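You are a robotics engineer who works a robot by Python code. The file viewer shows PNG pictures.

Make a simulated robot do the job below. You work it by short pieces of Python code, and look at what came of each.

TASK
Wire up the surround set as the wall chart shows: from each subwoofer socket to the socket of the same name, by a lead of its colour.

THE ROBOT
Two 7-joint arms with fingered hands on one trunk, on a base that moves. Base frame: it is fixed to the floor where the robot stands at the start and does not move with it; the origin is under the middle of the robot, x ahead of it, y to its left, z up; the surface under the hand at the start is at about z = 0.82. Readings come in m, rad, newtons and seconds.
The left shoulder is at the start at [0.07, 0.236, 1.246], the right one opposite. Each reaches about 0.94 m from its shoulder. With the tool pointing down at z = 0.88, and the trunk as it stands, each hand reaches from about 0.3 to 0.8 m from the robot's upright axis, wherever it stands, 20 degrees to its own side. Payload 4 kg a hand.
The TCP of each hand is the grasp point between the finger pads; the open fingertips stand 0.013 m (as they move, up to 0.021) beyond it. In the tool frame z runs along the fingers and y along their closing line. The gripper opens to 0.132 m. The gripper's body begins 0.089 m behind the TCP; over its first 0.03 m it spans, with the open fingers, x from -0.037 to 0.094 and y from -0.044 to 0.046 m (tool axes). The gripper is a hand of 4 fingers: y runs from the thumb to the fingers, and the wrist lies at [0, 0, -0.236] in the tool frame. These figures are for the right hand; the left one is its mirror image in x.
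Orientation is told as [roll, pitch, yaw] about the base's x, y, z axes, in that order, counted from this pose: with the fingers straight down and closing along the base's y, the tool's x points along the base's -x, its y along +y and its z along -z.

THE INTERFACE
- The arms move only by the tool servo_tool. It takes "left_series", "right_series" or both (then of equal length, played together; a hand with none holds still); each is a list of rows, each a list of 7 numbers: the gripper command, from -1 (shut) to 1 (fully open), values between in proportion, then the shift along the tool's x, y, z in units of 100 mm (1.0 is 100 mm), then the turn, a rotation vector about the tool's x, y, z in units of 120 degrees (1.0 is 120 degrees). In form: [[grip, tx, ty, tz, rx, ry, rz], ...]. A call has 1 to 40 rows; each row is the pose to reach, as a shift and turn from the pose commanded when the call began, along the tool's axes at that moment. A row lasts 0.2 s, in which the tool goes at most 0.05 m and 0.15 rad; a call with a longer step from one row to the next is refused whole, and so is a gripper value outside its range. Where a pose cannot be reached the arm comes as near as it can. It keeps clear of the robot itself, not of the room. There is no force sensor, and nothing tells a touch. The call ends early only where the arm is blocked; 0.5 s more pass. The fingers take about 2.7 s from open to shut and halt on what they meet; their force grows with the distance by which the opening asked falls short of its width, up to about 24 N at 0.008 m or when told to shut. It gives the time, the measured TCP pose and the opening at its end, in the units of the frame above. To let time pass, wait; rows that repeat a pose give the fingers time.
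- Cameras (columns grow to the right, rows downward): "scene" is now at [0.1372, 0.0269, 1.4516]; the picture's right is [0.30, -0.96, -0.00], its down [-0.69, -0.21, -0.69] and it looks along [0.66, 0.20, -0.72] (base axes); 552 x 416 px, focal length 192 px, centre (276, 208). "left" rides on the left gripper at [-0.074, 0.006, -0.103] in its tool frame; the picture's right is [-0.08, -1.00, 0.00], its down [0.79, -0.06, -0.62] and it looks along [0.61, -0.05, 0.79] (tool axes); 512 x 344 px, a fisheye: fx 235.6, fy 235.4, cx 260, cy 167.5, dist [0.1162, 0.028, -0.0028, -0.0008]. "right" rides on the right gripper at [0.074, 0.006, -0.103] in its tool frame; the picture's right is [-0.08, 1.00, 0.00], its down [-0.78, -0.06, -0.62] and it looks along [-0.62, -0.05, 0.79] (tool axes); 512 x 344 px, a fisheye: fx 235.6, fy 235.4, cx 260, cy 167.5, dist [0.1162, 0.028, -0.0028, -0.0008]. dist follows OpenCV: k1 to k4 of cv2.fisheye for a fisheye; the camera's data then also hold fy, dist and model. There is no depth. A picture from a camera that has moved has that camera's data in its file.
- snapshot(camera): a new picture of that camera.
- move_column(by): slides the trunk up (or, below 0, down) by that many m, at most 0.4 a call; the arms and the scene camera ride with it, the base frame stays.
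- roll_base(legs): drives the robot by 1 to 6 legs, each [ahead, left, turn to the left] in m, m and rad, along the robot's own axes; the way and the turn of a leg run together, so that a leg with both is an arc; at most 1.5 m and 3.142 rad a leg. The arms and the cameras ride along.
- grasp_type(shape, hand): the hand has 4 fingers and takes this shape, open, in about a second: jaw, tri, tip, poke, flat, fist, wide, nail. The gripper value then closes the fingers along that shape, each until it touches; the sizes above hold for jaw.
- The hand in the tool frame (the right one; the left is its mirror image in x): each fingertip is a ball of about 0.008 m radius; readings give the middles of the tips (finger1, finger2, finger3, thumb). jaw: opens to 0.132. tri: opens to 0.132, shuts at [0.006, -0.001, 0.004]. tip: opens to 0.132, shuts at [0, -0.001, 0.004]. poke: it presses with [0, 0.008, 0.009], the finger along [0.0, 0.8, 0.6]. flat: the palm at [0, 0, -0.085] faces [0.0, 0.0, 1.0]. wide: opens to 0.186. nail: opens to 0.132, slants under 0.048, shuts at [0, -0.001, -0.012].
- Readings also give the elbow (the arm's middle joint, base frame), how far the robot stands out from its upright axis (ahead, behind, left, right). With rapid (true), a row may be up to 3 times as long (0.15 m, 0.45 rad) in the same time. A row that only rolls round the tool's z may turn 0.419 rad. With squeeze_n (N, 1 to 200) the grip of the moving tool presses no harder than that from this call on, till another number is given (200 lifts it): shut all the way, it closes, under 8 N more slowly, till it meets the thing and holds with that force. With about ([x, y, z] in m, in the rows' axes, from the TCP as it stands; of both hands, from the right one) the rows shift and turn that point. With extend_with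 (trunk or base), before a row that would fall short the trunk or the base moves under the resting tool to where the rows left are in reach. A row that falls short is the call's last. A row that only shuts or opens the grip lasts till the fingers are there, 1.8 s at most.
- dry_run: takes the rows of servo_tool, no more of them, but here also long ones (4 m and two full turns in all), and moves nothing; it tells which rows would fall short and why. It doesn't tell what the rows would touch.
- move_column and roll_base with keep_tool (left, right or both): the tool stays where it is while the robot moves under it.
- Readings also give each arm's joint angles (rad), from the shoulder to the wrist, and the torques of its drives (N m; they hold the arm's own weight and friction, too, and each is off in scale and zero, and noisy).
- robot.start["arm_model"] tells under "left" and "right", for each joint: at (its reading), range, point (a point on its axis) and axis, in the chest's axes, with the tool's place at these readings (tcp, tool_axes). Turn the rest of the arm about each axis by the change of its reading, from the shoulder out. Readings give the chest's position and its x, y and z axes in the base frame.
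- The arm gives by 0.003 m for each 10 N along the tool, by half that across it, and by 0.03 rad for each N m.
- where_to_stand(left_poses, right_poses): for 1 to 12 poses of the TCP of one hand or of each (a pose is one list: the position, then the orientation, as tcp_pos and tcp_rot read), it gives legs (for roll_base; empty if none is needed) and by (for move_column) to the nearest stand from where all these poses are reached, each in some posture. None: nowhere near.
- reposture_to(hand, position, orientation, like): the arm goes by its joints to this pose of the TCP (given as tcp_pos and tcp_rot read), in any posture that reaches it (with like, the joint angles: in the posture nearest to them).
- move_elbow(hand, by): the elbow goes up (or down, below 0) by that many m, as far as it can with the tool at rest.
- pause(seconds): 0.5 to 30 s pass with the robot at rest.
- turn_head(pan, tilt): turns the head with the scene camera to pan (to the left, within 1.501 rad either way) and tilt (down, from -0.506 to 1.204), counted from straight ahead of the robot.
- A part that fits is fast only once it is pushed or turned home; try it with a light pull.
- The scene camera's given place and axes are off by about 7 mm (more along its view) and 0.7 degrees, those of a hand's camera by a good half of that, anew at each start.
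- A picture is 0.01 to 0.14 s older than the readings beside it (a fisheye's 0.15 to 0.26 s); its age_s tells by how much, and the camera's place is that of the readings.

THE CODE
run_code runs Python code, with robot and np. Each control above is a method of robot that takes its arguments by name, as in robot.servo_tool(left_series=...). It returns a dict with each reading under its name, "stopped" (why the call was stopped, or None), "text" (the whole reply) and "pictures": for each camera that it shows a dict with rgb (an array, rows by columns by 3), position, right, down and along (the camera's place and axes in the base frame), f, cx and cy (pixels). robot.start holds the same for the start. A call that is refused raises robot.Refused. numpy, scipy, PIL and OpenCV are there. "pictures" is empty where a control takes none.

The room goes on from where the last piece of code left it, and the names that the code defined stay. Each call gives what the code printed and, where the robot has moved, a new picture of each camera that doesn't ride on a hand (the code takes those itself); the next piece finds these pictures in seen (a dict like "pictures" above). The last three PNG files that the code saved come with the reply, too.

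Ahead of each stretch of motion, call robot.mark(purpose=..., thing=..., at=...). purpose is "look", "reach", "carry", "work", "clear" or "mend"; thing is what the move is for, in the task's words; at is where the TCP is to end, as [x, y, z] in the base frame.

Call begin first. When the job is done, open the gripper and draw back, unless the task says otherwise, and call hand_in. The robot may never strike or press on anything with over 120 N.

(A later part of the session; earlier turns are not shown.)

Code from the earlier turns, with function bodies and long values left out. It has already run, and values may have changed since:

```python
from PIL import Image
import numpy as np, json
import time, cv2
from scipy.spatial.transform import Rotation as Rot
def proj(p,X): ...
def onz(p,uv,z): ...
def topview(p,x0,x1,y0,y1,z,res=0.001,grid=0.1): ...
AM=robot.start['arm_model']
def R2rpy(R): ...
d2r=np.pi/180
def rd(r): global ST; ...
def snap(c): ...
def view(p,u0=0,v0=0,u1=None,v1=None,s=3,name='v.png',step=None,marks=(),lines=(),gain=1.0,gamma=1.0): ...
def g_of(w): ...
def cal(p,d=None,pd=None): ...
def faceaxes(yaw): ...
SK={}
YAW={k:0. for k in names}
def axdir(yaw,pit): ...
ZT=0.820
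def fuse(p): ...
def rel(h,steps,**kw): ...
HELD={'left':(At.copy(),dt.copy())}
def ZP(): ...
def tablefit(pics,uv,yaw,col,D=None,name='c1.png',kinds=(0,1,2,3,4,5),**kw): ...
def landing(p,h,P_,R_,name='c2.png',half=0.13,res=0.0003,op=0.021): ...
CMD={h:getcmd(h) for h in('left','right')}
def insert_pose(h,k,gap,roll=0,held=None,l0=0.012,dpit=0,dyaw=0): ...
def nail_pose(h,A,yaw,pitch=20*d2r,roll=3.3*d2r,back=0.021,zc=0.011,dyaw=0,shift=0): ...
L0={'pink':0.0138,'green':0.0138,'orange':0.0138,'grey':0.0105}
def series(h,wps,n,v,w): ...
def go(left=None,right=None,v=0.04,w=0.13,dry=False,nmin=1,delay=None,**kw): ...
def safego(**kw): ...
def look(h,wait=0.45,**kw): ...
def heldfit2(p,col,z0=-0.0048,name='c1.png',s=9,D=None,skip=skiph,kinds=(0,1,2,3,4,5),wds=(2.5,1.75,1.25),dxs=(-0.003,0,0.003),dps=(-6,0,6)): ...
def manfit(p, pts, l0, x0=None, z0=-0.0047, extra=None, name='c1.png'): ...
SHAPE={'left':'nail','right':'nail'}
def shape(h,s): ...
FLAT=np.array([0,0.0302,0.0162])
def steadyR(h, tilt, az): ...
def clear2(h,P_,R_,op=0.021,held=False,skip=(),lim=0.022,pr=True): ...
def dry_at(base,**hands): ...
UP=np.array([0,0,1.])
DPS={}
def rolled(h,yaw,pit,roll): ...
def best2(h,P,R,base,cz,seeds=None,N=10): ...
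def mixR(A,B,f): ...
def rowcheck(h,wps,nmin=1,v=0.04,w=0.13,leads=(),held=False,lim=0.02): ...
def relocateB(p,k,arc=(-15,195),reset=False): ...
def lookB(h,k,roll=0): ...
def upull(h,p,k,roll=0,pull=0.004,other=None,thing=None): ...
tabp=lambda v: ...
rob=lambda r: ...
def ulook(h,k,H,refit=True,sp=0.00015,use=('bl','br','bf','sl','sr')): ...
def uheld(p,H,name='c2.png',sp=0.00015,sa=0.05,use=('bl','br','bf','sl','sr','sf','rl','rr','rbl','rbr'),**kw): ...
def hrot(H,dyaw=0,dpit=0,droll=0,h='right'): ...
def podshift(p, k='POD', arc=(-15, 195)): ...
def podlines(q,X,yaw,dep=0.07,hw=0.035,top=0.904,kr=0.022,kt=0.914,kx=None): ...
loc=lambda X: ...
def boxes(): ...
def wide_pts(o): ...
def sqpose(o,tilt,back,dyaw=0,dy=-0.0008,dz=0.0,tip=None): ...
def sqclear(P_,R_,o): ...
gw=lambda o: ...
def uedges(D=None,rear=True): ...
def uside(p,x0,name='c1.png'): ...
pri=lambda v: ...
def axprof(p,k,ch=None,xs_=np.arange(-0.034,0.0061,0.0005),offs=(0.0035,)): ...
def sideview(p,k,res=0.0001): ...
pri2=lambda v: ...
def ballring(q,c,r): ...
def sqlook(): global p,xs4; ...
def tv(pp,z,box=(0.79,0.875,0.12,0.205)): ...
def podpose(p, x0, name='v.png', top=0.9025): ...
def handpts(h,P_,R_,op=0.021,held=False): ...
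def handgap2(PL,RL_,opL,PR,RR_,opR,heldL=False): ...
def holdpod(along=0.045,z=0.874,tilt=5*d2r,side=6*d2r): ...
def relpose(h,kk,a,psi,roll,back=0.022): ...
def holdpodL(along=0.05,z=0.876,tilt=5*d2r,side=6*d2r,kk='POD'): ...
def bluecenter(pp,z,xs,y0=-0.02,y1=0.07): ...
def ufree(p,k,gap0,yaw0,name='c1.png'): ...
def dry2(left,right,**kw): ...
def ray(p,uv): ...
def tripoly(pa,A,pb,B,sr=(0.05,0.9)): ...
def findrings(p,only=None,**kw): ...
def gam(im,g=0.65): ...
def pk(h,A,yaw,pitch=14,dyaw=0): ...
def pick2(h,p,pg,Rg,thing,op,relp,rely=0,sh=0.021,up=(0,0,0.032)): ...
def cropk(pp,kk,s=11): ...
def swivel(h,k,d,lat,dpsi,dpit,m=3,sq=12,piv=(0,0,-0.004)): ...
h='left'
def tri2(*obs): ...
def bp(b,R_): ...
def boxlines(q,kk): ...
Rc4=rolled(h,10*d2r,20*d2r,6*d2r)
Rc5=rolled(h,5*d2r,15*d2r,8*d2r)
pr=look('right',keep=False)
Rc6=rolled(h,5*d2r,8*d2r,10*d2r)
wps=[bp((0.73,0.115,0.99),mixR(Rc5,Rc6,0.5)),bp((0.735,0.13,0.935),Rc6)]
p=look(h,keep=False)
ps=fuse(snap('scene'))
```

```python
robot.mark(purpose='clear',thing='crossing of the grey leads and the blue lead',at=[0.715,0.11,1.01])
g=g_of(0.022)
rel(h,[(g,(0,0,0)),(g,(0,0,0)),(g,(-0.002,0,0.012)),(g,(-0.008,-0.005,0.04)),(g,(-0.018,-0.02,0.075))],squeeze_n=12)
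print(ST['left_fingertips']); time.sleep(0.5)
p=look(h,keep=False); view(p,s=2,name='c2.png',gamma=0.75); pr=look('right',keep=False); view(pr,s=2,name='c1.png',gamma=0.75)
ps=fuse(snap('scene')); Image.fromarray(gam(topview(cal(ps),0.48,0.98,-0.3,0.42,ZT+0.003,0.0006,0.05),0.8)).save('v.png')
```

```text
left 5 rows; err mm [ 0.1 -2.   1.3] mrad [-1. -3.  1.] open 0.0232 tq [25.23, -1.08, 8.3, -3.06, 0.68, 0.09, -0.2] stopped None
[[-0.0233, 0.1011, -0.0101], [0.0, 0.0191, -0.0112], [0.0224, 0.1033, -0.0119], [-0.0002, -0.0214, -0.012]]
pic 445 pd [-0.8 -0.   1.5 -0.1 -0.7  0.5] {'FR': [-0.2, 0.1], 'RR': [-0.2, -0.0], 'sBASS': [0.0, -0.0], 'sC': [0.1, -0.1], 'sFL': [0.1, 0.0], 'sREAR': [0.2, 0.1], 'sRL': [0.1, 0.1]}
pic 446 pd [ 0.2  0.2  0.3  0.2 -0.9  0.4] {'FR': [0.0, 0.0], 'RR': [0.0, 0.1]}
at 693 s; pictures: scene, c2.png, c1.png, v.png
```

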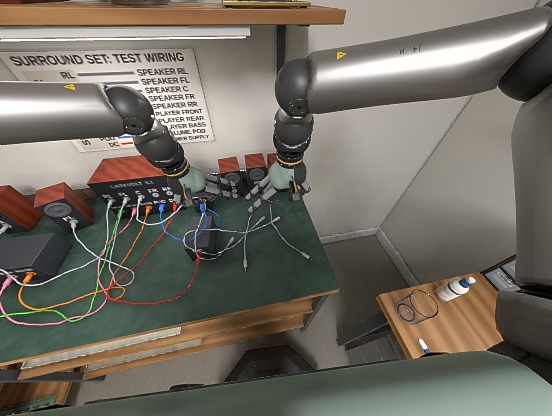

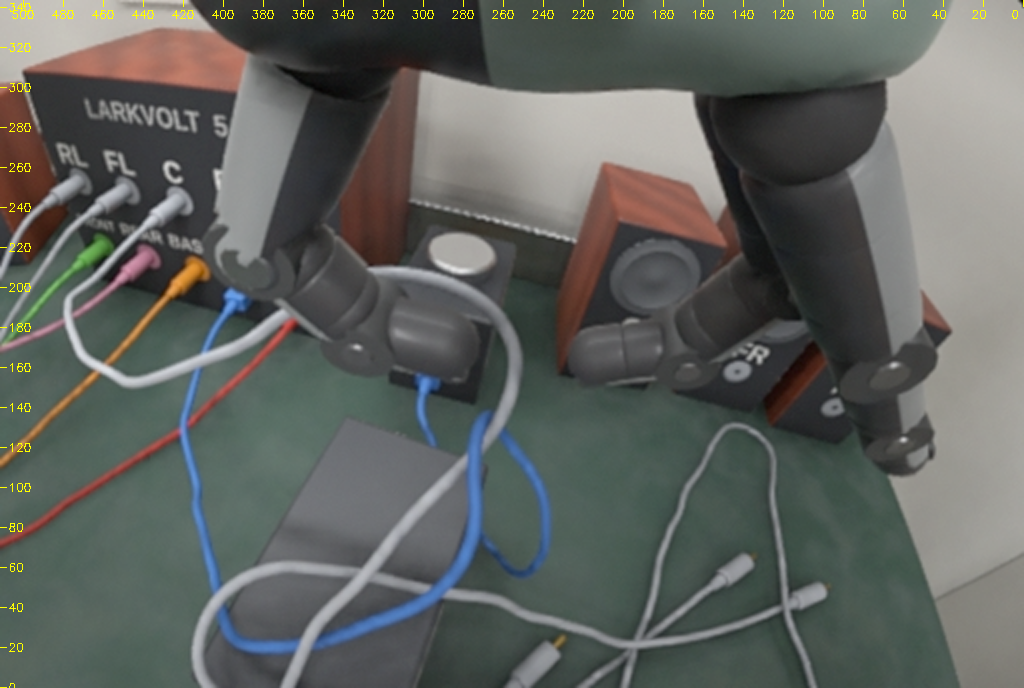

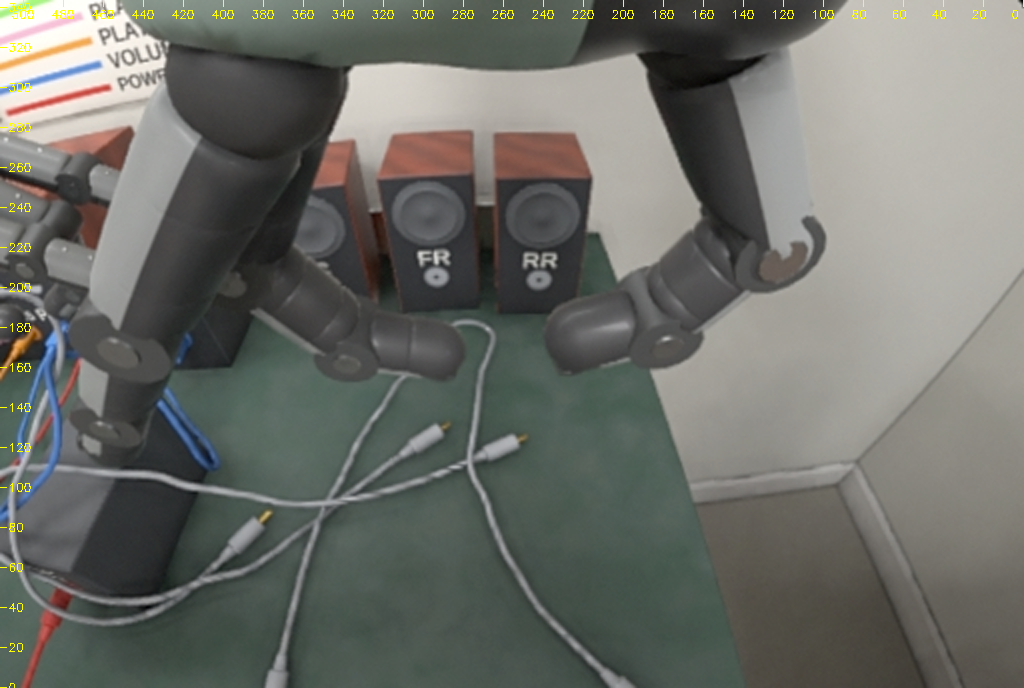

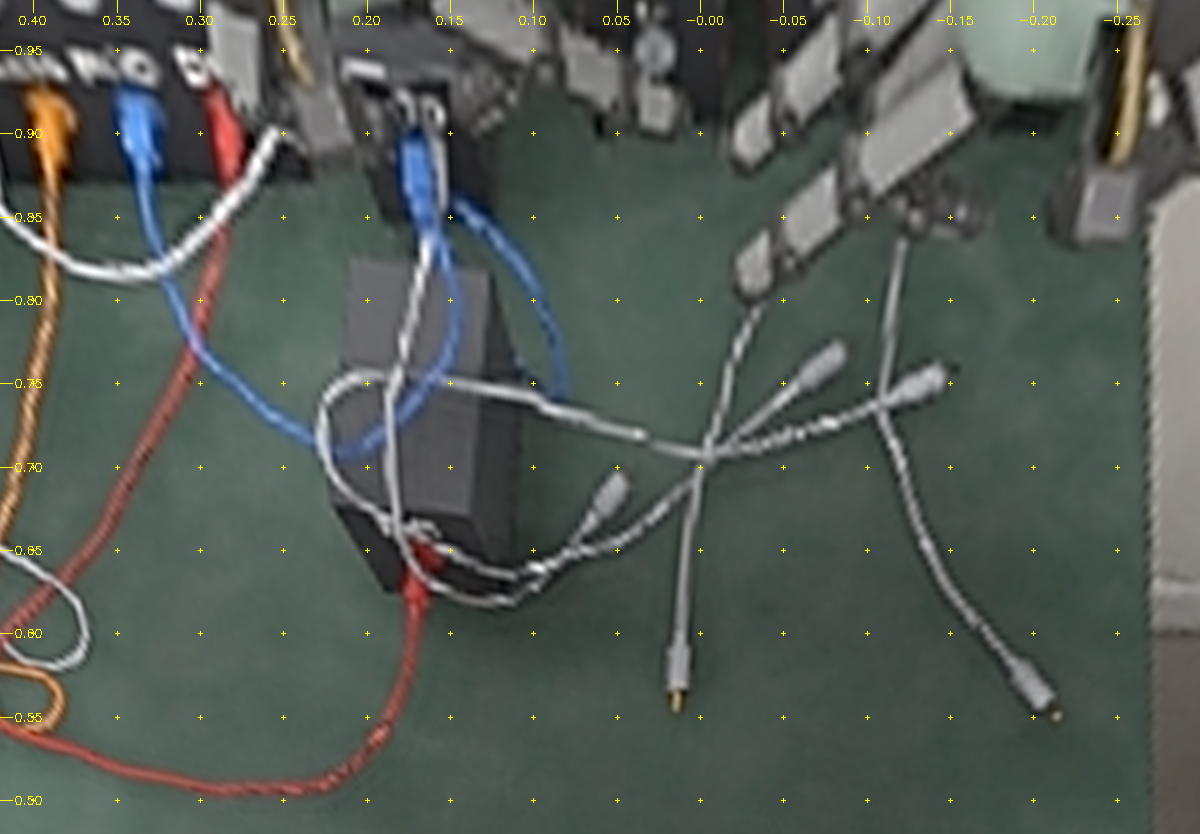

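```python
q=cal(ps)
a=onz(q,(309.3,257.3),ZP()); print(a)
view(ps,290,240,320,268,s=25,name='v.png',gamma=0.75)
A5=np.array([0.557,-0.208,ZP()]); y5=-141*d2r+2*np.pi
pg5,Rg5=nail_pose('right',A5,y5,14*d2r,3.8*d2r,back=0.0225,zc=0.0107,dyaw=6*d2r)
print(pg5,R2rpy(Rg5)/d2r)
base=np.array(ST['robot x, y, heading'])
print(best2('right',pg5,Rg5,base,ST['chest position'][2]))
print(AM['right']['range'])
A4=np.array([0.758,-0.147,ZP()]); y4=-66*d2r
pg4,Rg4=nail_pose('left',A4,y4,14*d2r,3.8*d2r,back=0.0225,zc=0.0107,dyaw=-5.5*d2r)
print(pg4,best2('left',pg4,Rg4,base,ST['chest position'][2])); print(dry_at(base,left=[(pg4+UP*0.1,Rg4),(pg4,Rg4)]))
```

```text
[ 0.55665277 -0.20945773  0.82567115]
[ 0.57276699 -0.19622705  0.81906217] [   3.9159752   -13.96859515 -135.94666583]
('ok', 0.3, [1.78, 0.26, -2.25, 1.78, -1.17, 0.16, -2.57], [0.51, -0.34, 1.29])
[[-1.15192, 2.96706], [-0.40143, 2.56563], [-2.56563, 2.56563], [0.03491, 2.51327], [-1.46608, 1.46608], [-2.00713, 2.00713], [-3.00197, 3.00197]]
[ 0.74932167 -0.12934814  0.81906217] ('ok', 0.39, [1.47, -0.02, -1.85, 0.93, -1.06, 0.19, -0.14], [0.57, 0.16, 1.2])
every row is in reach left
at 693 s; pictures: scene, v.png
```

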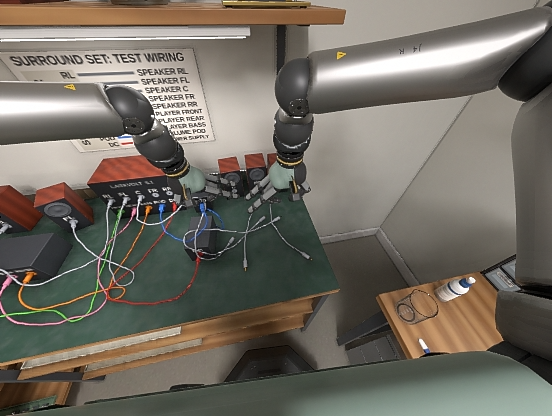

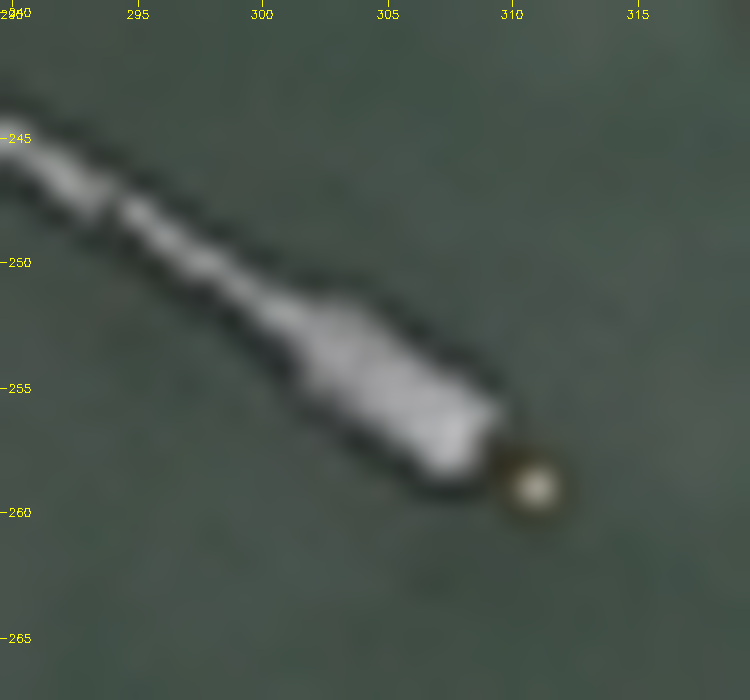

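```python
thr='grey lead for RR, plug for the speaker'
pre5=pg5+UP*0.036-axdir(y5,0)*0.004; c0,R0r=CMD['right']
wr=[]
for f in(0.25,0.5,0.75,1.0):
    yw=(1+(225-1)*f)*d2r; wr.append((c0+(pre5-c0)*np.array([f,f,f**1.6]),rolled('right',yw,(5+9*f)*d2r,3.8*d2r*f)))
wr[-1]=(pre5,Rg5)
cl,Rl0=CMD['left']; Rlw=rolled('left',-15*d2r,5*d2r,4*d2r)
wl=[(cl+np.array([-0.035,0.012,0.0]),Rl0),(cl+np.array([-0.055,-0.005,0.015]),Rlw)]
r=go(left=wl,right=wr,dry=True,w=0.145,delay={})
rowcheck('right',wr,w=0.145)
robot.mark(purpose='reach',thing=thr,at=[float(a) for a in pg5])
safego(left=wl,right=wr,w=0.145,delay={})
p=look('left',keep=False); view(p,s=2,name='c2.png',gamma=0.75)
pr=look('right',keep=False); x5=tablefit([pr],A5,y5,'grey',D=DPS['grey'])
```

```text
29 rows; right hand would fall short: row 23, 24, 25, 26, 27, 28, 29 (row 23: joint 5, 7 at its end (1 is at the shoulder); short by 0.002 m and 1.414 rad; another posture of the arm reaches the last pose; with extend_with the robot looks for a place from which the rows are in reach)
left
  least gap between hands 0.043
right 29 rows {}
29 rows; right hand would fall short: row 23, 24, 25, 26, 27, 28, 29 (row 23: joint 5, 7 at its end (1 is at the shoulder); short by 0.002 m and 1.414 rad; another posture of the arm reaches the last pose; with extend_with the robot looks for a place from which the rows are in reach)
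left
  least gap between hands 0.043
Traceback (most recent call last):
  File "code475", line 12, in <module>
    safego(left=wl,right=wr,w=0.145,delay={})
    ~~~~~~^^^^^^^^^^^^^^^^^^^^^^^^^^^^^^^^^^^
  File "code60", line 38, in safego
    if 'every row is in reach' not in r['text']: raise RuntimeError('not in reach')
                                                 ^^^^^^^^^^^^^^^^^^^^^^^^^^^^^^^^^^
RuntimeError: not in reach
at 693 s; pictures: scene
```

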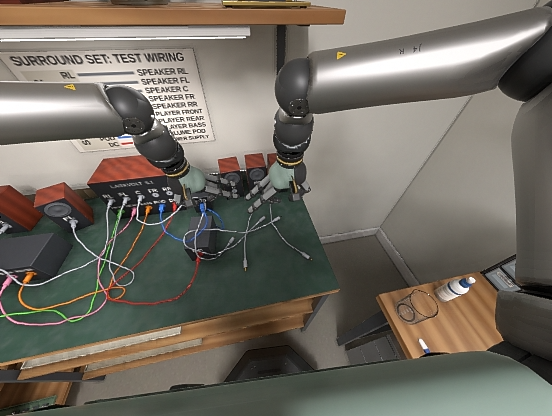

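```python
_series0=series
def series(h,wps,n,v,w):
    rows=_series0(h,wps,n,v,w); prev=np.zeros(3)
    for r_ in rows:
        rv=np.array(r_[4:])*2*np.pi/3; m=np.linalg.norm(rv)
        if m>1e-6:
            alt=rv*(1-2*np.pi/m)
            if np.linalg.norm(alt-prev)<np.linalg.norm(rv-prev): rv=alt
        prev=rv; r_[4:]=[float(a) for a in rv/(2*np.pi/3)]
    return rows
r=go(left=wl,right=wr,dry=True,w=0.145,delay={})
if 'every row is in reach' in r['text']:
    robot.mark(purpose='reach',thing=thr,at=[float(a) for a in pg5])
    safego(left=wl,right=wr,w=0.145,delay={})
    p=look('left',keep=False); view(p,s=2,name='c2.png',gamma=0.75)
    pr=look('right',keep=False); x5=tablefit([pr],A5,y5,'grey',D=DPS['grey'])
```

```text
29 rows; every row is in reach
left
  least gap between hands 0.043
29 rows; every row is in reach
left
  least gap between hands 0.043
left 29 rows; err mm [ 0.3 -0.4  0.8] mrad [ 3. -2. -2.] open 0.0232 tq [24.21, -0.66, 8.06, -3.49, 0.39, 0.01, -0.11] stopped None
right 29 rows; err mm [2.  0.8 0.7] mrad [ 1.  2. -1.] open 0.0192 tq [18.96, -1.41, 7.36, -0.87, -0.65, 0.45, 0.2] stopped None
pic 448 pd [-0.2  0.1  0.5 -0.9 -0.8  1. ] {'C': [-0.0, 0.2], 'FR': [0.0, 0.2], 'RR': [-0.2, -0.1], 'sBASS': [0.0, -0.2], 'sC': [0.0, -0.0], 'sDC': [-0.0, -0.2], 'sFL': [0.1, 0.0], 'sFR': [0.0, -0.1], 'sFRONT': [0.0, 0.1], 'sPOD': [0.1, -0.0]}
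pic 449 no rings
fit A [ 0.5589 -0.2062  0.8255] yaw 219.9 pit -1.5 {} n 78 med 0.16 out 3 sd [0.26 0.23 0.26] [0.1 0.4]
at 700 s; pictures: scene, c2.png, c1.png
```

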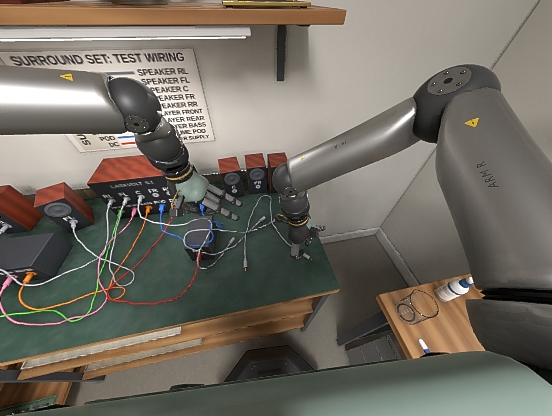

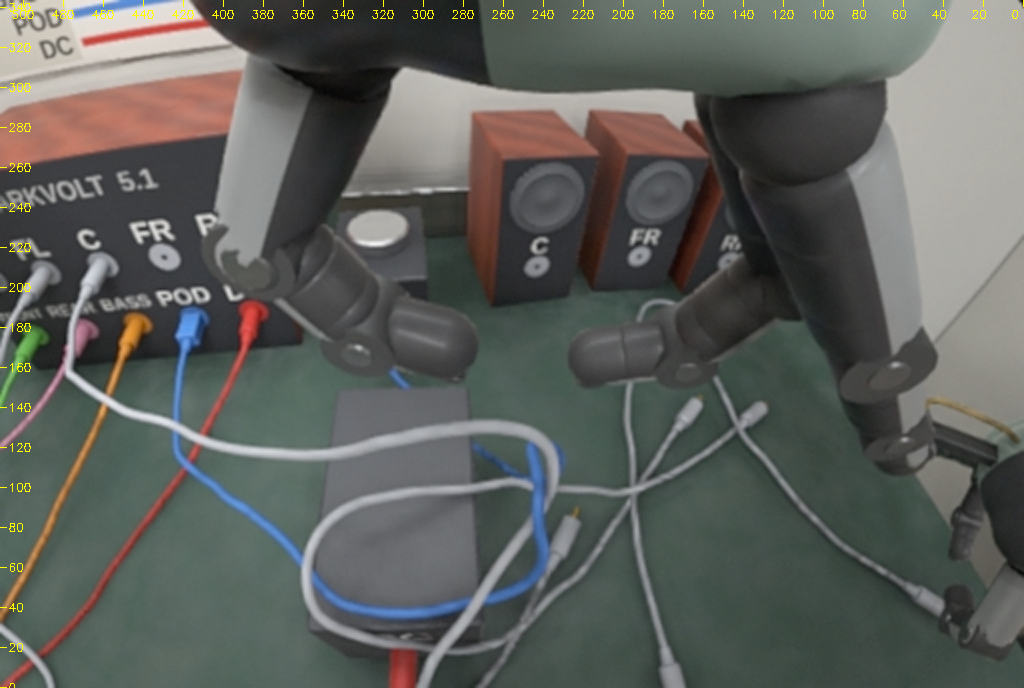

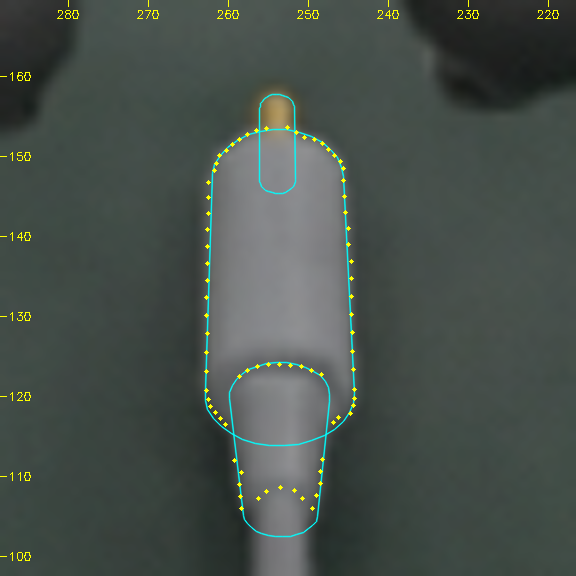

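```python
pg5,Rg5=nail_pose('right',x5[:3],x5[3],14*d2r,3.8*d2r,back=0.0225,zc=0.0107,dyaw=5.5*d2r)
landing(pr,'right',pg5,Rg5,op=0.02,name='v.png')
pr,ok=pick2('right',pr,pg5,Rg5,thr,0.020,14,rely=0,sh=0.0225,up=(0.006,0.002,0.032))
print(ok,ST['right_opening'],ST['right_fingertips'])
```

```text
bottoms mm: th 0.1  thD 7.0  thP 30.0  f2 2.6  f2D 11.4  f2P 37.4  f1 3.6  f1D 14.1  f3 14.7  f3D 25.2  f3P 49.9  f3K 84.6  cam 61.3  
right grab: err [-0.4 -0.3  2.2] open 0.0058 stopped None [[0.0233, 0.0934, -0.004], [0.0004, 0.0103, -0.011], [-0.023, 0.0916, -0.0021], [-0.0006, -0.0142, -0.0133]]
right 3 rows; err mm [-0.2 -1.3  0.4] mrad [-3.  3.  3.] open 0.0057 tq [19.28, -1.54, 7.95, -0.65, -0.73, 0.45, 0.24] stopped None
pic 450 no rings
held: score 31 of 47; in tool [-20.6  -2.1   0.9] rel pitch 15.1 yaw -1.2 axis at x=0 [ 0.  -1.6 -4.6]
True 0.0057 [[0.0223, 0.0874, -0.0011], [0.0004, 0.0103, -0.011], [-0.0223, 0.0849, 0.0011], [-0.0006, -0.0142, -0.0133]]
at 704 s; pictures: scene, v.png, c2.png
```

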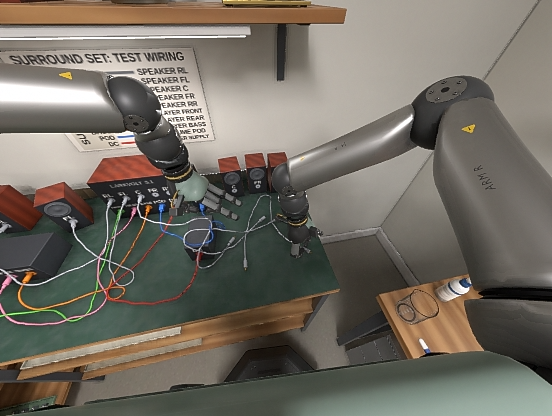

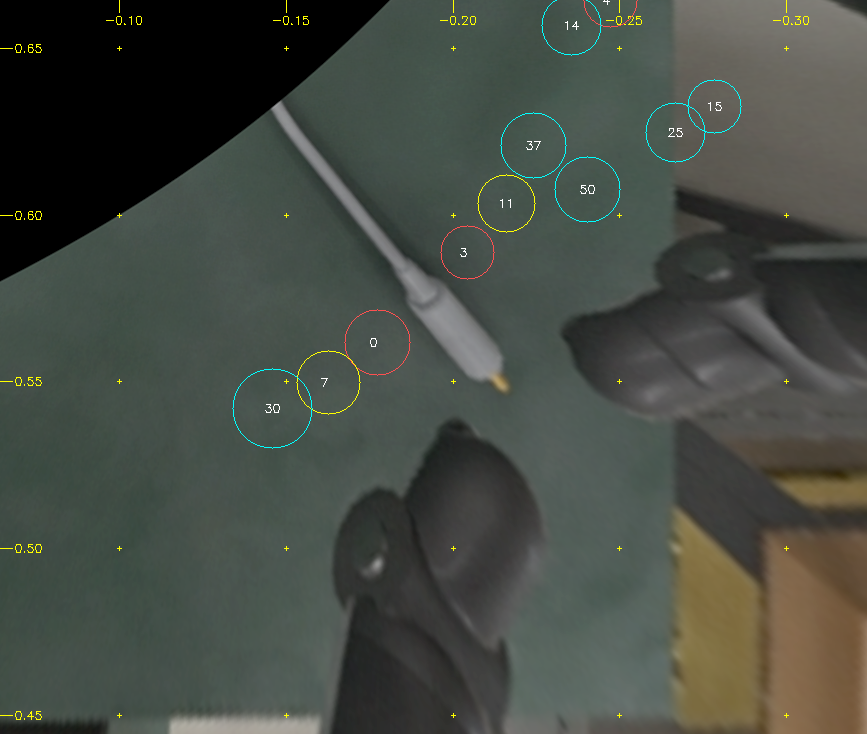

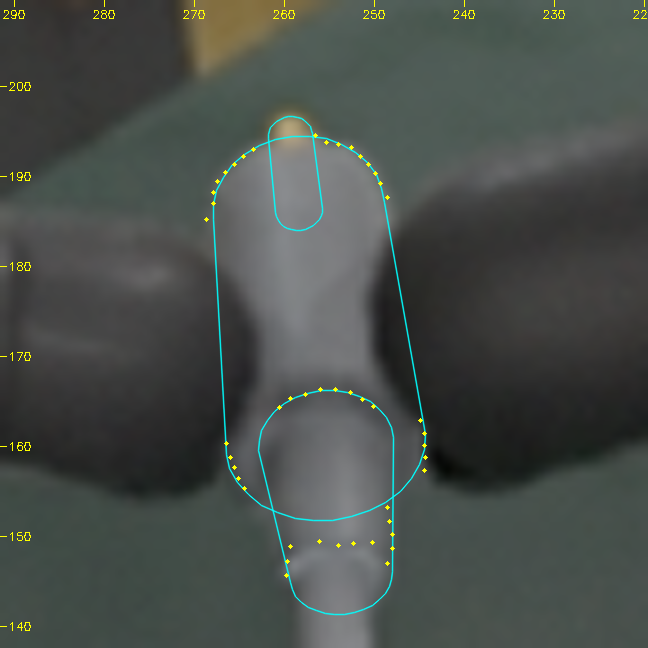

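```python
print(FLAT, HELD['right'])
def steadypose(h,k,tilt,az,dx=0.05,dy=0.0,top=0.968):
    n_,e1_,e2_=faceaxes(YAW[k]); c=SK[k]+n_*dx+e1_*dy; c[2]=top; R_=steadyR(h,tilt*d2r,az*d2r); return c+np.array([0,0,0.008])-R_@FLAT,R_
base=np.array(ST['robot x, y, heading'])
for b in (base,(0.138,-0.03,-0.17),(0.138,-0.04,-0.25)):
  for cz in (1.235,1.15):
    s=''
    for tilt,az in((60,110),(60,125),(66,125)):
        P_,R_=steadypose('left','RR',tilt,az,0.045,0.008); o=best2('left',P_,R_,np.array(b),cz); s+=' | L%d/%d %s %.2f'%(tilt,az,o[0],o[1])
    for kk in('RR','FR'):
        P_,R_=relpose('right',kk,16,4,2,0.03); o=best2('right',P_,R_,np.array(b),cz); s+=' | R %s %s %.2f'%(kk,o[0],o[1])
    print(np.round(b,2),cz,s)
```

```text
[0.     0.0302 0.0162] (array([-0.02055699, -0.00207273,  0.00091494]), array([-0.96523689, -0.02141212,  0.26049813]))
[ 0.14  0.   -0.1 ] 1.235  | L60/110 ok 0.46 | L60/125 ok 0.59 | L66/125 ok 0.65 | R RR ok 0.39 | R FR ok 0.26
[ 0.14  0.   -0.1 ] 1.15  | L60/110 ok 0.49 | L60/125 ok 0.61 | L66/125 ok 0.68 | R RR ok 0.35 | R FR ok 0.24
[ 0.14 -0.03 -0.17] 1.235  | L60/110 ok 0.73 | L60/125 ok 0.82 | L66/125 ok 0.87 | R RR ok 0.28 | R FR FAIL 0.002 0.07
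[ 0.14 -0.03 -0.17] 1.15  | L60/110 ok 0.75 | L60/125 ok 0.83 | L66/125 ok 0.89 | R RR ok 0.29 | R FR ok 0.08
[ 0.14 -0.04 -0.25] 1.235  | L60/110 ok 0.91 | L60/125 ok 0.99 | L66/125 ok 1.03 | R RR ok 0.14 | R FR FAIL 0.029 0.00
[ 0.14 -0.04 -0.25] 1.15  | L60/110 ok 0.90 | L60/125 ok 0.90 | L66/125 ok 1.03 | R RR FAIL 0.006 0.09 | R FR FAIL 0.023 0.00
at 704 s; pictures: none, as the robot has not moved
```

```python
k='RR'; h='right'
Pp,Rp=insert_pose(h,k,0.008,roll=2*d2r,l0=L0['grey'],dyaw=1.5*d2r); print(Pp,R2rpy(Rp)/d2r); clear2(h,Pp,Rp,0.006,True,lim=0.03)
def RRr(yw,pit=14,ro=3): return rolled('right',yw*d2r,pit*d2r,ro*d2r)
wr=[(np.array([0.61,-0.215,0.915]),RRr(200,20)),(np.array([0.68,-0.245,0.955]),RRr(160,24)),(np.array([0.755,-0.272,0.96]),RRr(110,24)),(np.array([0.795,-0.245,0.925]),RRr(55,20)),(Pp+np.array([-0.03,-0.008,0.016]),mixR(Rp,RRr(55,20),0.12))]
rowcheck(h,wr,held=True,lim=0.04,v=0.025,w=0.125)
SHAPE['left']='flat'
Ps,Rs=steadypose('left','RR',62,120,0.05,0.004); print(Ps); clear2('left',Ps+UP*0.01,Rs,0.02,lim=0.03)
cl,Rl0=CMD['left']
Rm1=mixR(Rl0,Rs,0.35); Rm2=mixR(Rl0,Rs,0.75)
wl=[(np.array([0.74,0.06,1.07]),Rm1),(np.array([0.87,-0.04,1.075]),Rm2),(Ps+np.array([-0.01,0.02,0.05]),Rs)]
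rowcheck('left',wl,lim=0.04)
r=go(left=wl,right=wr,dry=True,v=0.025,w=0.125)
print(handgap2(Ps,Rs,0.02,Pp,Rp,0.006),handgap2(Ps,Rs,0.02,*relpose('right',k,16,4,2,0.03),0.02))
SHAPE['left']='nail'
```

```text
[ 0.86613382 -0.17533314  0.8598205 ] [  1.90294797 -15.13455351   1.73054394]
clear FR f3 24 | RR body-25,-30,-105 25
right 32 rows {}
[ 0.95445528 -0.1729858   1.01027046]
clear FR f1P 21 | RR f3P 21
left 21 rows {}
32 rows; every row is in reach
left
  least gap between hands 0.064
(0.024, 'f3P', 'body-25,30,-105') (0.021, 'f3P', 'body-25,30,-105')
at 704 s; pictures: scene
```

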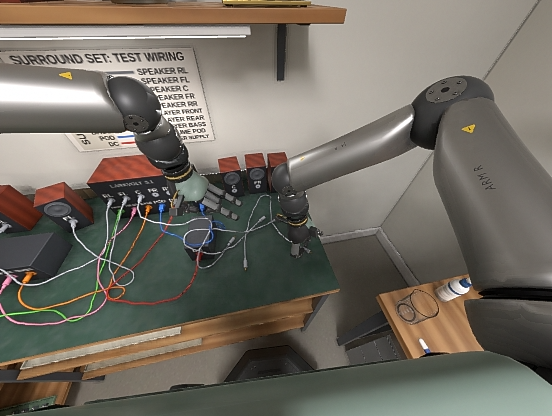

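```python
robot.mark(purpose='carry',thing=thr,at=[float(a) for a in Pp])
shape('left','flat')
Ps,Rs=steadypose('left','RR',62,108,0.053,0.004)
Rm1=mixR(Rl0,Rs,0.35); Rm2=mixR(Rl0,Rs,0.75)
wl=[(np.array([0.74,0.06,1.07]),Rm1),(np.array([0.87,-0.04,1.075]),Rm2),(Ps+np.array([-0.006,0.015,0.04]),Rs)]
rowcheck('left',wl,lim=0.04); print(handgap2(Ps,Rs,0.02,Pp,Rp,0.006))
safego(left=wl,right=wr,v=0.025,w=0.125)
pr=look('right',keep=False); heldfit2(pr,'grey',name='c2.png',D=DPS['grey']); print(ST['right_opening'])
p=look('left',keep=False); view(p,s=2,name='c1.png',gamma=0.75)
ps=fuse(snap('scene')); view(ps,180,150,340,285,s=6,name='v.png',gamma=0.75)
```

```text
left flat open 0.0001 t 704.7
left 22 rows {'wall': (17.0, 'cam', 21)}
(0.038, 'f3P', 'body-25,30,-105')
32 rows; every row is in reach
left
  least gap between hands 0.07
left 32 rows; err mm [-0.8  0.   0.9] mrad [ 1.  4. -0.] open 0.0001 tq [35.05, 0.78, 6.46, -4.89, 1.69, -0.12, -0.12] stopped None
right 32 rows; err mm [ 0.1 -0.3 -1.5] mrad [-5.  3.  7.] open 0.004 tq [24.21, -1.26, 9.52, 1.38, 0.27, 0.29, 0.24] stopped None
pic 451 pd [ 1.1 -0.3  0.7 -0.  -1.  -1. ] {'C': [-0.1, 0.1], 'RR': [0.0, 0.2]}
held: score 25 of 45; in tool [-19.5  -0.5  -3. ] rel pitch 6.0 yaw 0.5 axis at x=0 [ 0.  -0.7 -5. ]
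0.004
pic 452 no rings
at 712 s; pictures: scene, c2.png, c1.png, v.png
```

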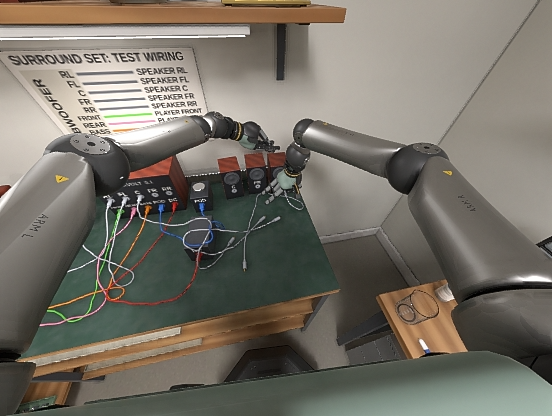

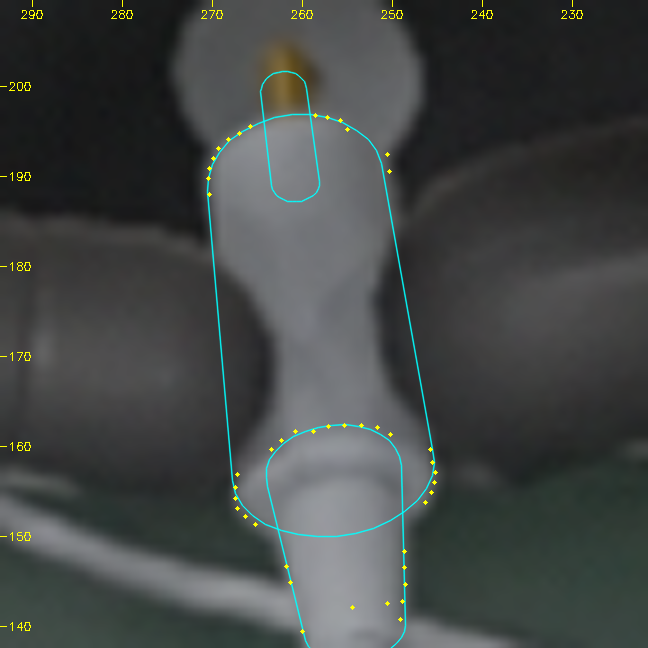

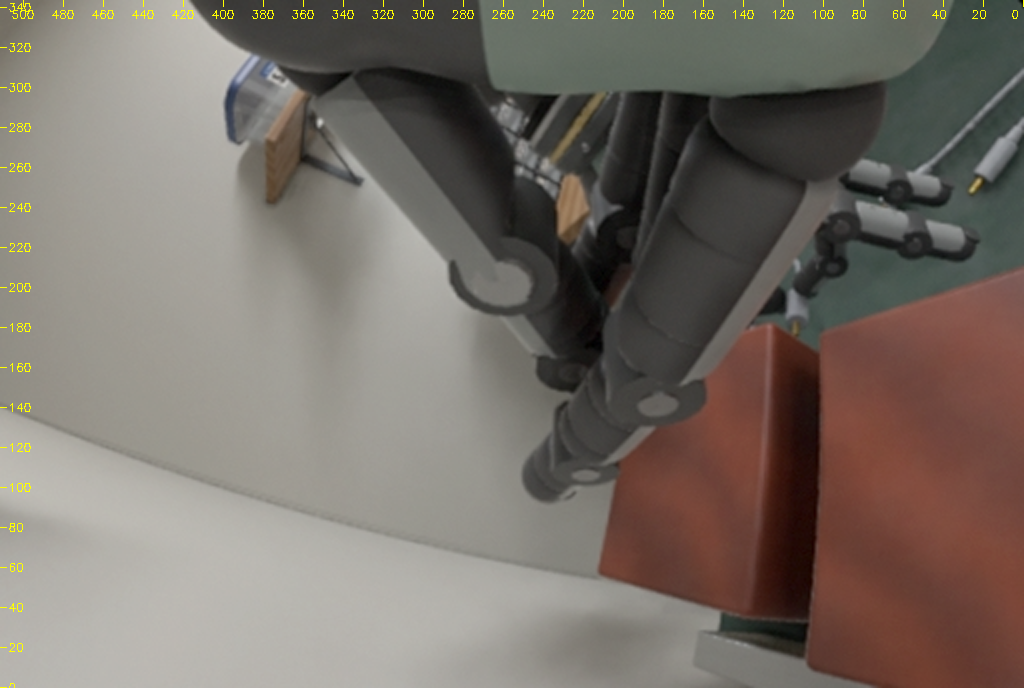

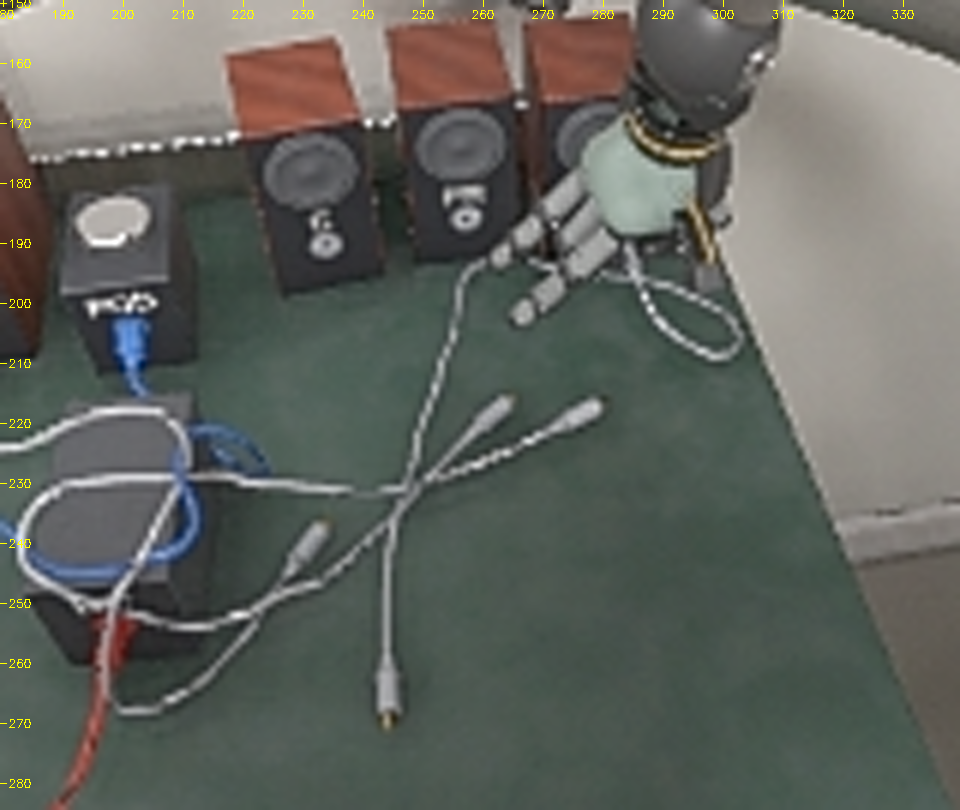

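```python
view(pr,235,125,285,220,s=11,name='c2.png',gamma=0.6,gain=1.2,step=5)
view(p,90,160,140,220,s=14,name='c1.png',gamma=0.6,step=5)
sx=-1
HELD[h]=(np.array([-0.0205,-0.0005,-0.0058]),np.array([-np.cos(-3*d2r),0.01,np.sin(-3*d2r)]))
heldfit2(pr,'grey',name='v.png',D=DPS['grey'],dps=(-4,0,4),dxs=(-0.002,0,0.002))
```

```text
held: score 25 of 45; in tool [-19.5  -0.5  -3. ] rel pitch 6.0 yaw 0.5 axis at x=0 [ 0.  -0.7 -5. ]
at 712 s; pictures: c2.png, c1.png, v.png
```

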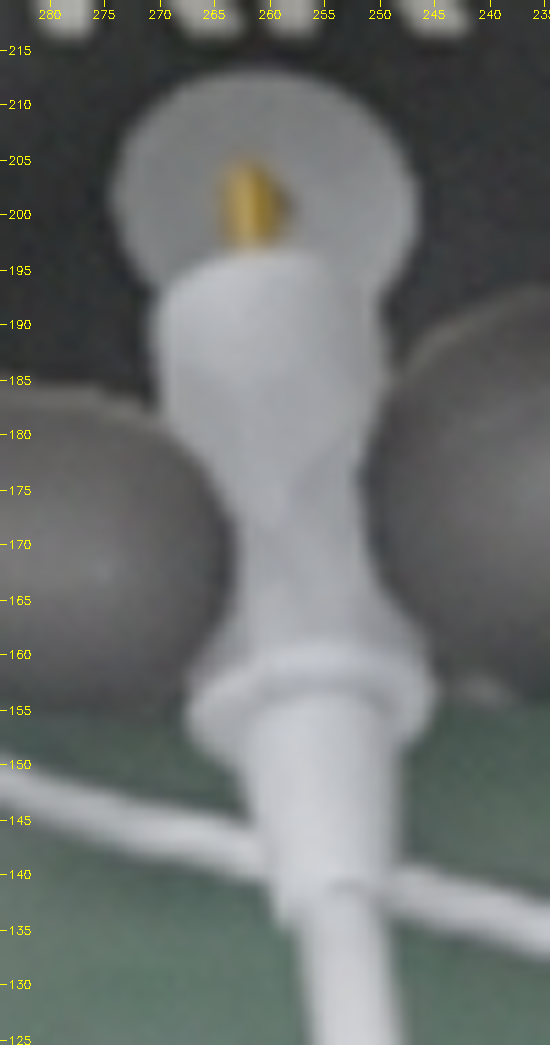

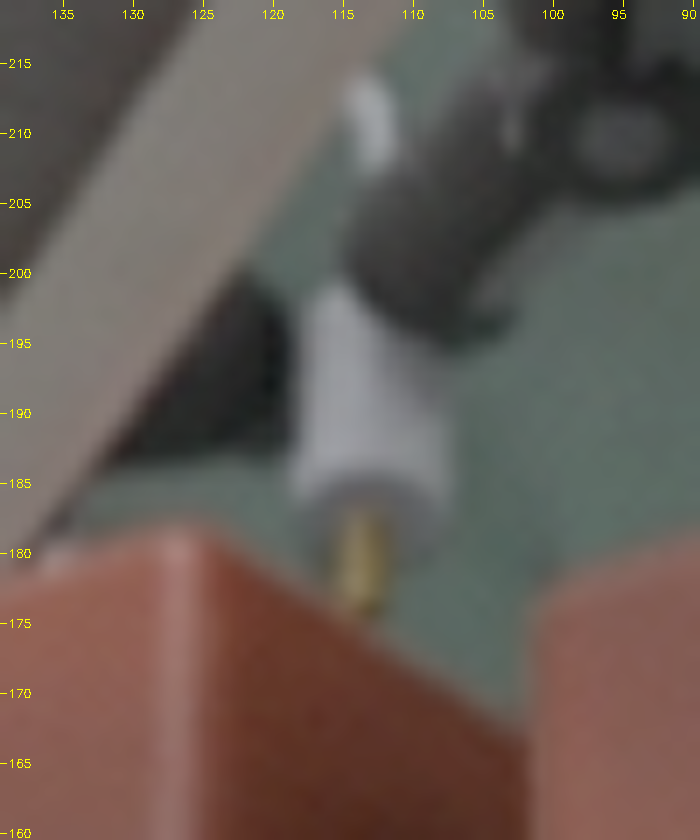

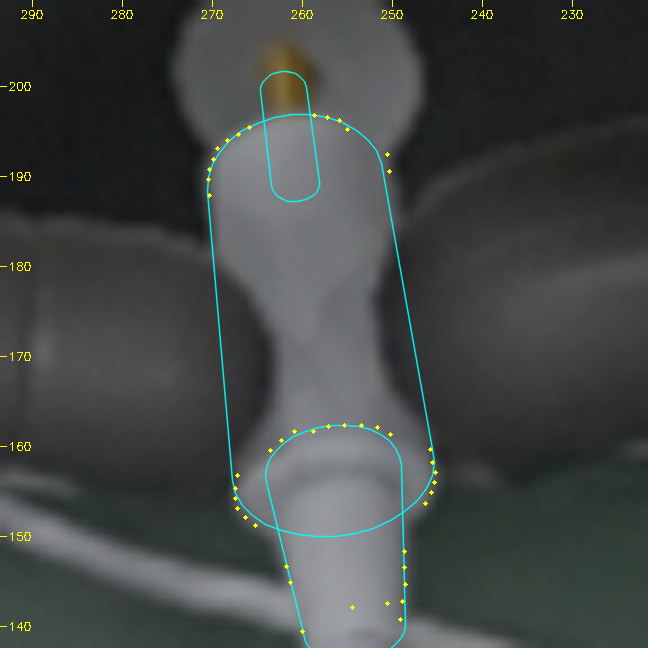

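```python
for L_,R__ in(((267.5,154.5),(245,156)),((245,156),(267.5,154.5))):
    HELD[h]=(np.array([-0.0195,-0.0005,-0.005]),np.array([-1,0.01,0.0]))
    xx=manfit(pr,{'front':(260.7,196.8),'rel':(255.8,156.8),'end':(253.6,139.3),'tip':(262,203),'L':L_,'R':R__},0.0102,z0=-0.0045)
    print(xx[:3].round(4),xx[3:]/d2r, 'left view shoulder/tip',proj(cal(p),np.array([xx[:3],xx[:3]+0.0102*axdir(xx[3],xx[4]),xx[:3]-0.037*axdir(xx[3],xx[4])])).round(1))
print(ST['right_fingertips'])
```

```text
res [ 0.6  1.   1.   3.8  0.6 -3.3 -0.3 -1.2 -0.9 -0.7 -0.2 -0.1  0.5] sd [0.4 0.2 0.3] [0.5 0.7]
in tool [-18.9  -0.7  -4.7] rel pitch -1.1 yaw 0.6
[ 0.854  -0.1818  0.8845] [ 8.88348535 16.60145882] left view shoulder/tip [[113.1 183.3]
 [113.2 177. ]
 [113.1 203.9]]
res [  4.1   0.8   0.6   4.5  -1.9  -1.1   3.9   0.1  52.4  -1.3 -56.3   1.4  11.2] sd [0.4 0.2 0.3] [0.6 0.7]
in tool [-22.5   0.3  -1.6] rel pitch -4.0 yaw 4.3
[ 0.8581 -0.1802  0.8825] [12.71556701 19.58744003] left view shoulder/tip [[110.7 179.9]
 [110.5 174. ]
 [111.5 199. ]]
[[0.0223, 0.0874, -0.0011], [-0.0004, 0.0102, -0.0101], [-0.0224, 0.088, -0.001], [0.0002, -0.0131, -0.0126]]
at 712 s; pictures: none, as the robot has not moved
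```

```python
HELD[h]=(np.array([-0.0195,-0.0005,-0.005]),np.array([-1,0.01,0.0]))
xx=manfit(pr,{'front':(260.7,196.8),'rel':(255.8,156.8),'end':(253.6,139.3),'tip':(262,203),'L':(267.5,154.5),'R':(245,156)},0.0102,z0=-0.0045)
P_,R_=insert_pose(h,k,-0.005,roll=2*d2r,l0=L0['grey']); clear2(h,P_,R_,0.006,False)
pgx,Rgx=nail_pose(h,[0.882,-0.18,ZP()],0*d2r,15*d2r,3.8*d2r,back=0.0225,zc=0.0107,dyaw=3*d2r)
landing(pr,h,pgx,Rgx,op=0.02,name='c1.png',half=0.14); clear2(h,pgx,Rgx,0.02)
view(pr,s=2,name='c2.png',gamma=0.7)
Image.fromarray(gam(topview(cal(ps),0.68,0.95,-0.3,0.05,ZT+0.003,0.0004,0.05),0.8)).save('v.png')
```

```text
res [ 0.6  1.   1.   3.8  0.6 -3.3 -0.3 -1.2 -0.9 -0.7 -0.2 -0.1  0.5] sd [0.4 0.2 0.3] [0.5 0.7]
in tool [-18.9  -0.7  -4.7] rel pitch -1.1 yaw 0.6
clear RR body-25,30,-105 -19 | FR f3P 1
bottoms mm: th 0.1  thD 7.0  thP 29.8  f2 2.6  f2D 11.4  f2P 37.2  f1 3.2  f1D 13.7  f3 15.1  f3D 25.6  f3P 50.1  f3K 84.6  cam 59.5  
clear table th 0
at 712 s; pictures: c1.png, c2.png, v.png
```

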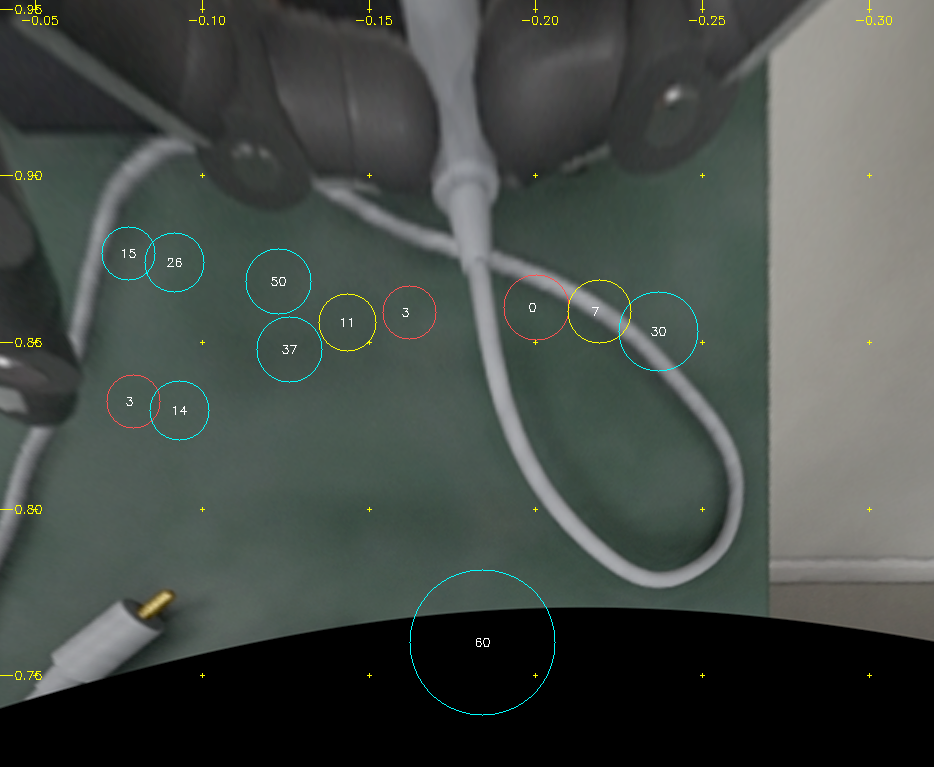

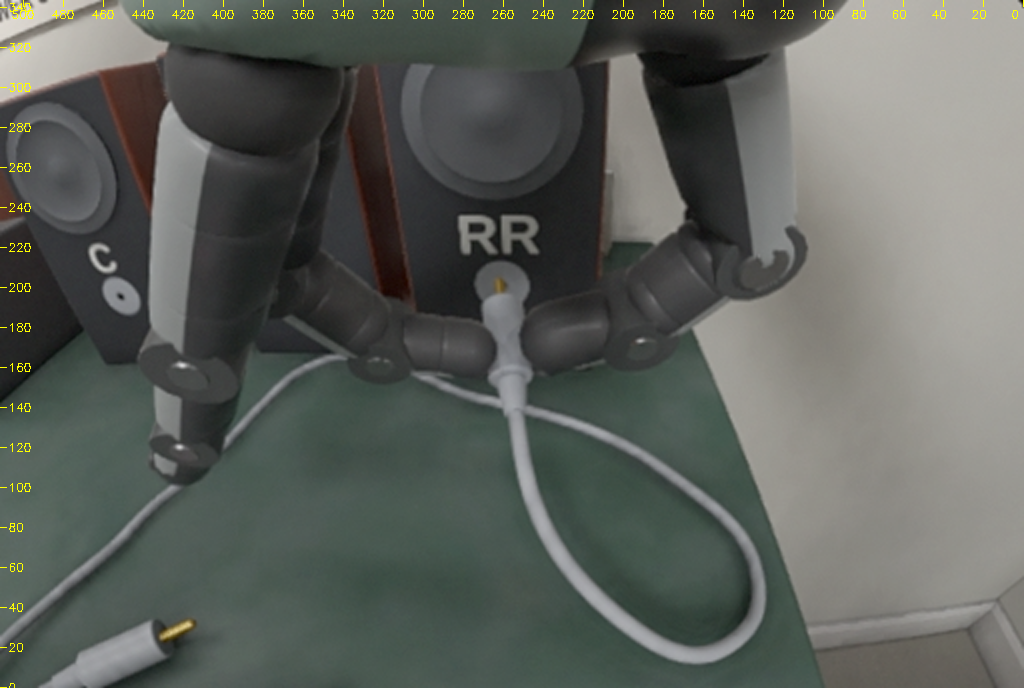

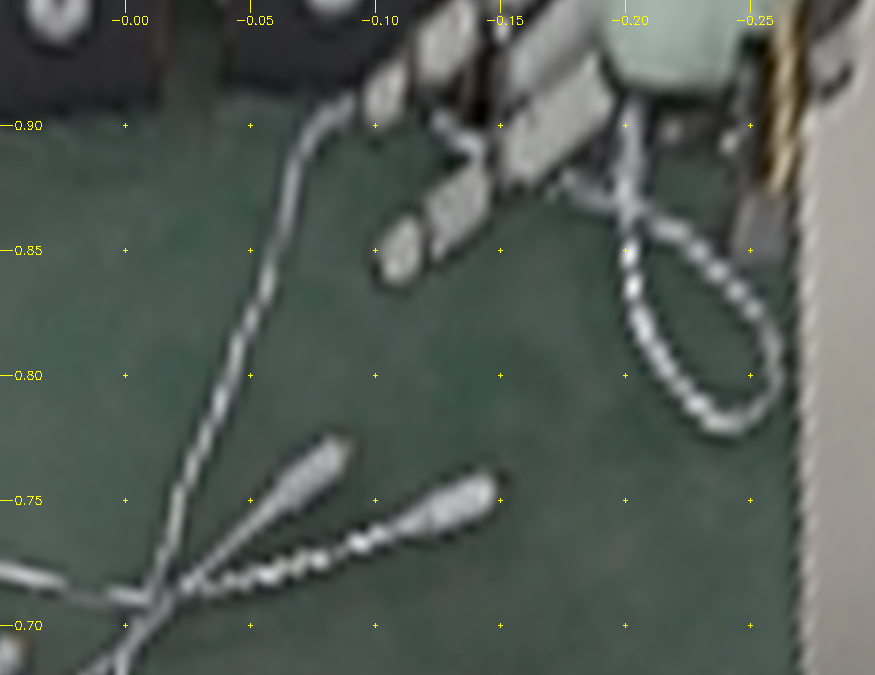

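```python
At,dt=HELD[h]
Rd=rolled(h,1*d2r,3*d2r,7*d2r); Ad=np.array([0.861,-0.172,ZP()+0.0022]); Pd=Ad-Rd@At
print(Pd); clear2(h,Pd,Rd,0.005,False)
robot.mark(purpose='mend',thing=thr,at=[float(a) for a in Pd])
wps=[(Pd+np.array([-0.002,-0.002,0.018]),mixR(CMD[h][1],Rd,0.75)),(Pd,Rd)]
safego(right=wps,v=0.018,w=0.08,squeeze_n=5)
pgx,Rgx=nail_pose(h,[0.861,-0.172,ZP()],1*d2r,15*d2r,3.8*d2r,back=0.0228,zc=0.0107,dyaw=5*d2r)
g=g_of(0.021); c0,Rc_=CMD[h]; rv=Rot.from_matrix(Rgx@Rc_.T).as_rotvec(); d=pgx+UP*0.016-c0
rel(h,[(g,(0,0,0)),(g,(0,0,0)),(g,d*np.array([0.4,0.4,0.55]),rv*0.5),(g,d,rv)],squeeze_n=5)
time.sleep(0.4); pr=look(h,keep=False); x5=tablefit([pr],[0.861,-0.172,ZP()],1*d2r,'grey',D=DPS['grey']); view(pr,s=2,name='c2.png',gamma=0.7)
```

```text
[ 0.84232392 -0.17093756  0.82234949]
clear table th 4
5 rows; every row is in reach
right
right 5 rows; err mm [3.5 1.  1.6] mrad [-3.  2. -0.] open 0.0048 tq [23.66, -1.75, 2.9, -3.04, -0.2, 0.35, 0.22] stopped None
right 4 rows; err mm [-0.   0.2  0.8] mrad [-4.  6.  3.] open 0.0212 tq [24.61, -1.75, 8.94, 0.88, 0.18, 0.4, 0.23] stopped None
pic 454 pd [ 0.5  0.6 -0.4  0.   0.2 -0.2] {'C': [-0.3, 0.1], 'RR': [0.1, -0.0]}
fit A [ 0.8596 -0.169   0.8257] yaw 6.4 pit -0.0 {} n 1 med 0.0 out 0 sd [0.28 0.36 0.3 ] [0.  1.1]
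at 717 s; pictures: scene, c1.png, c2.png
```

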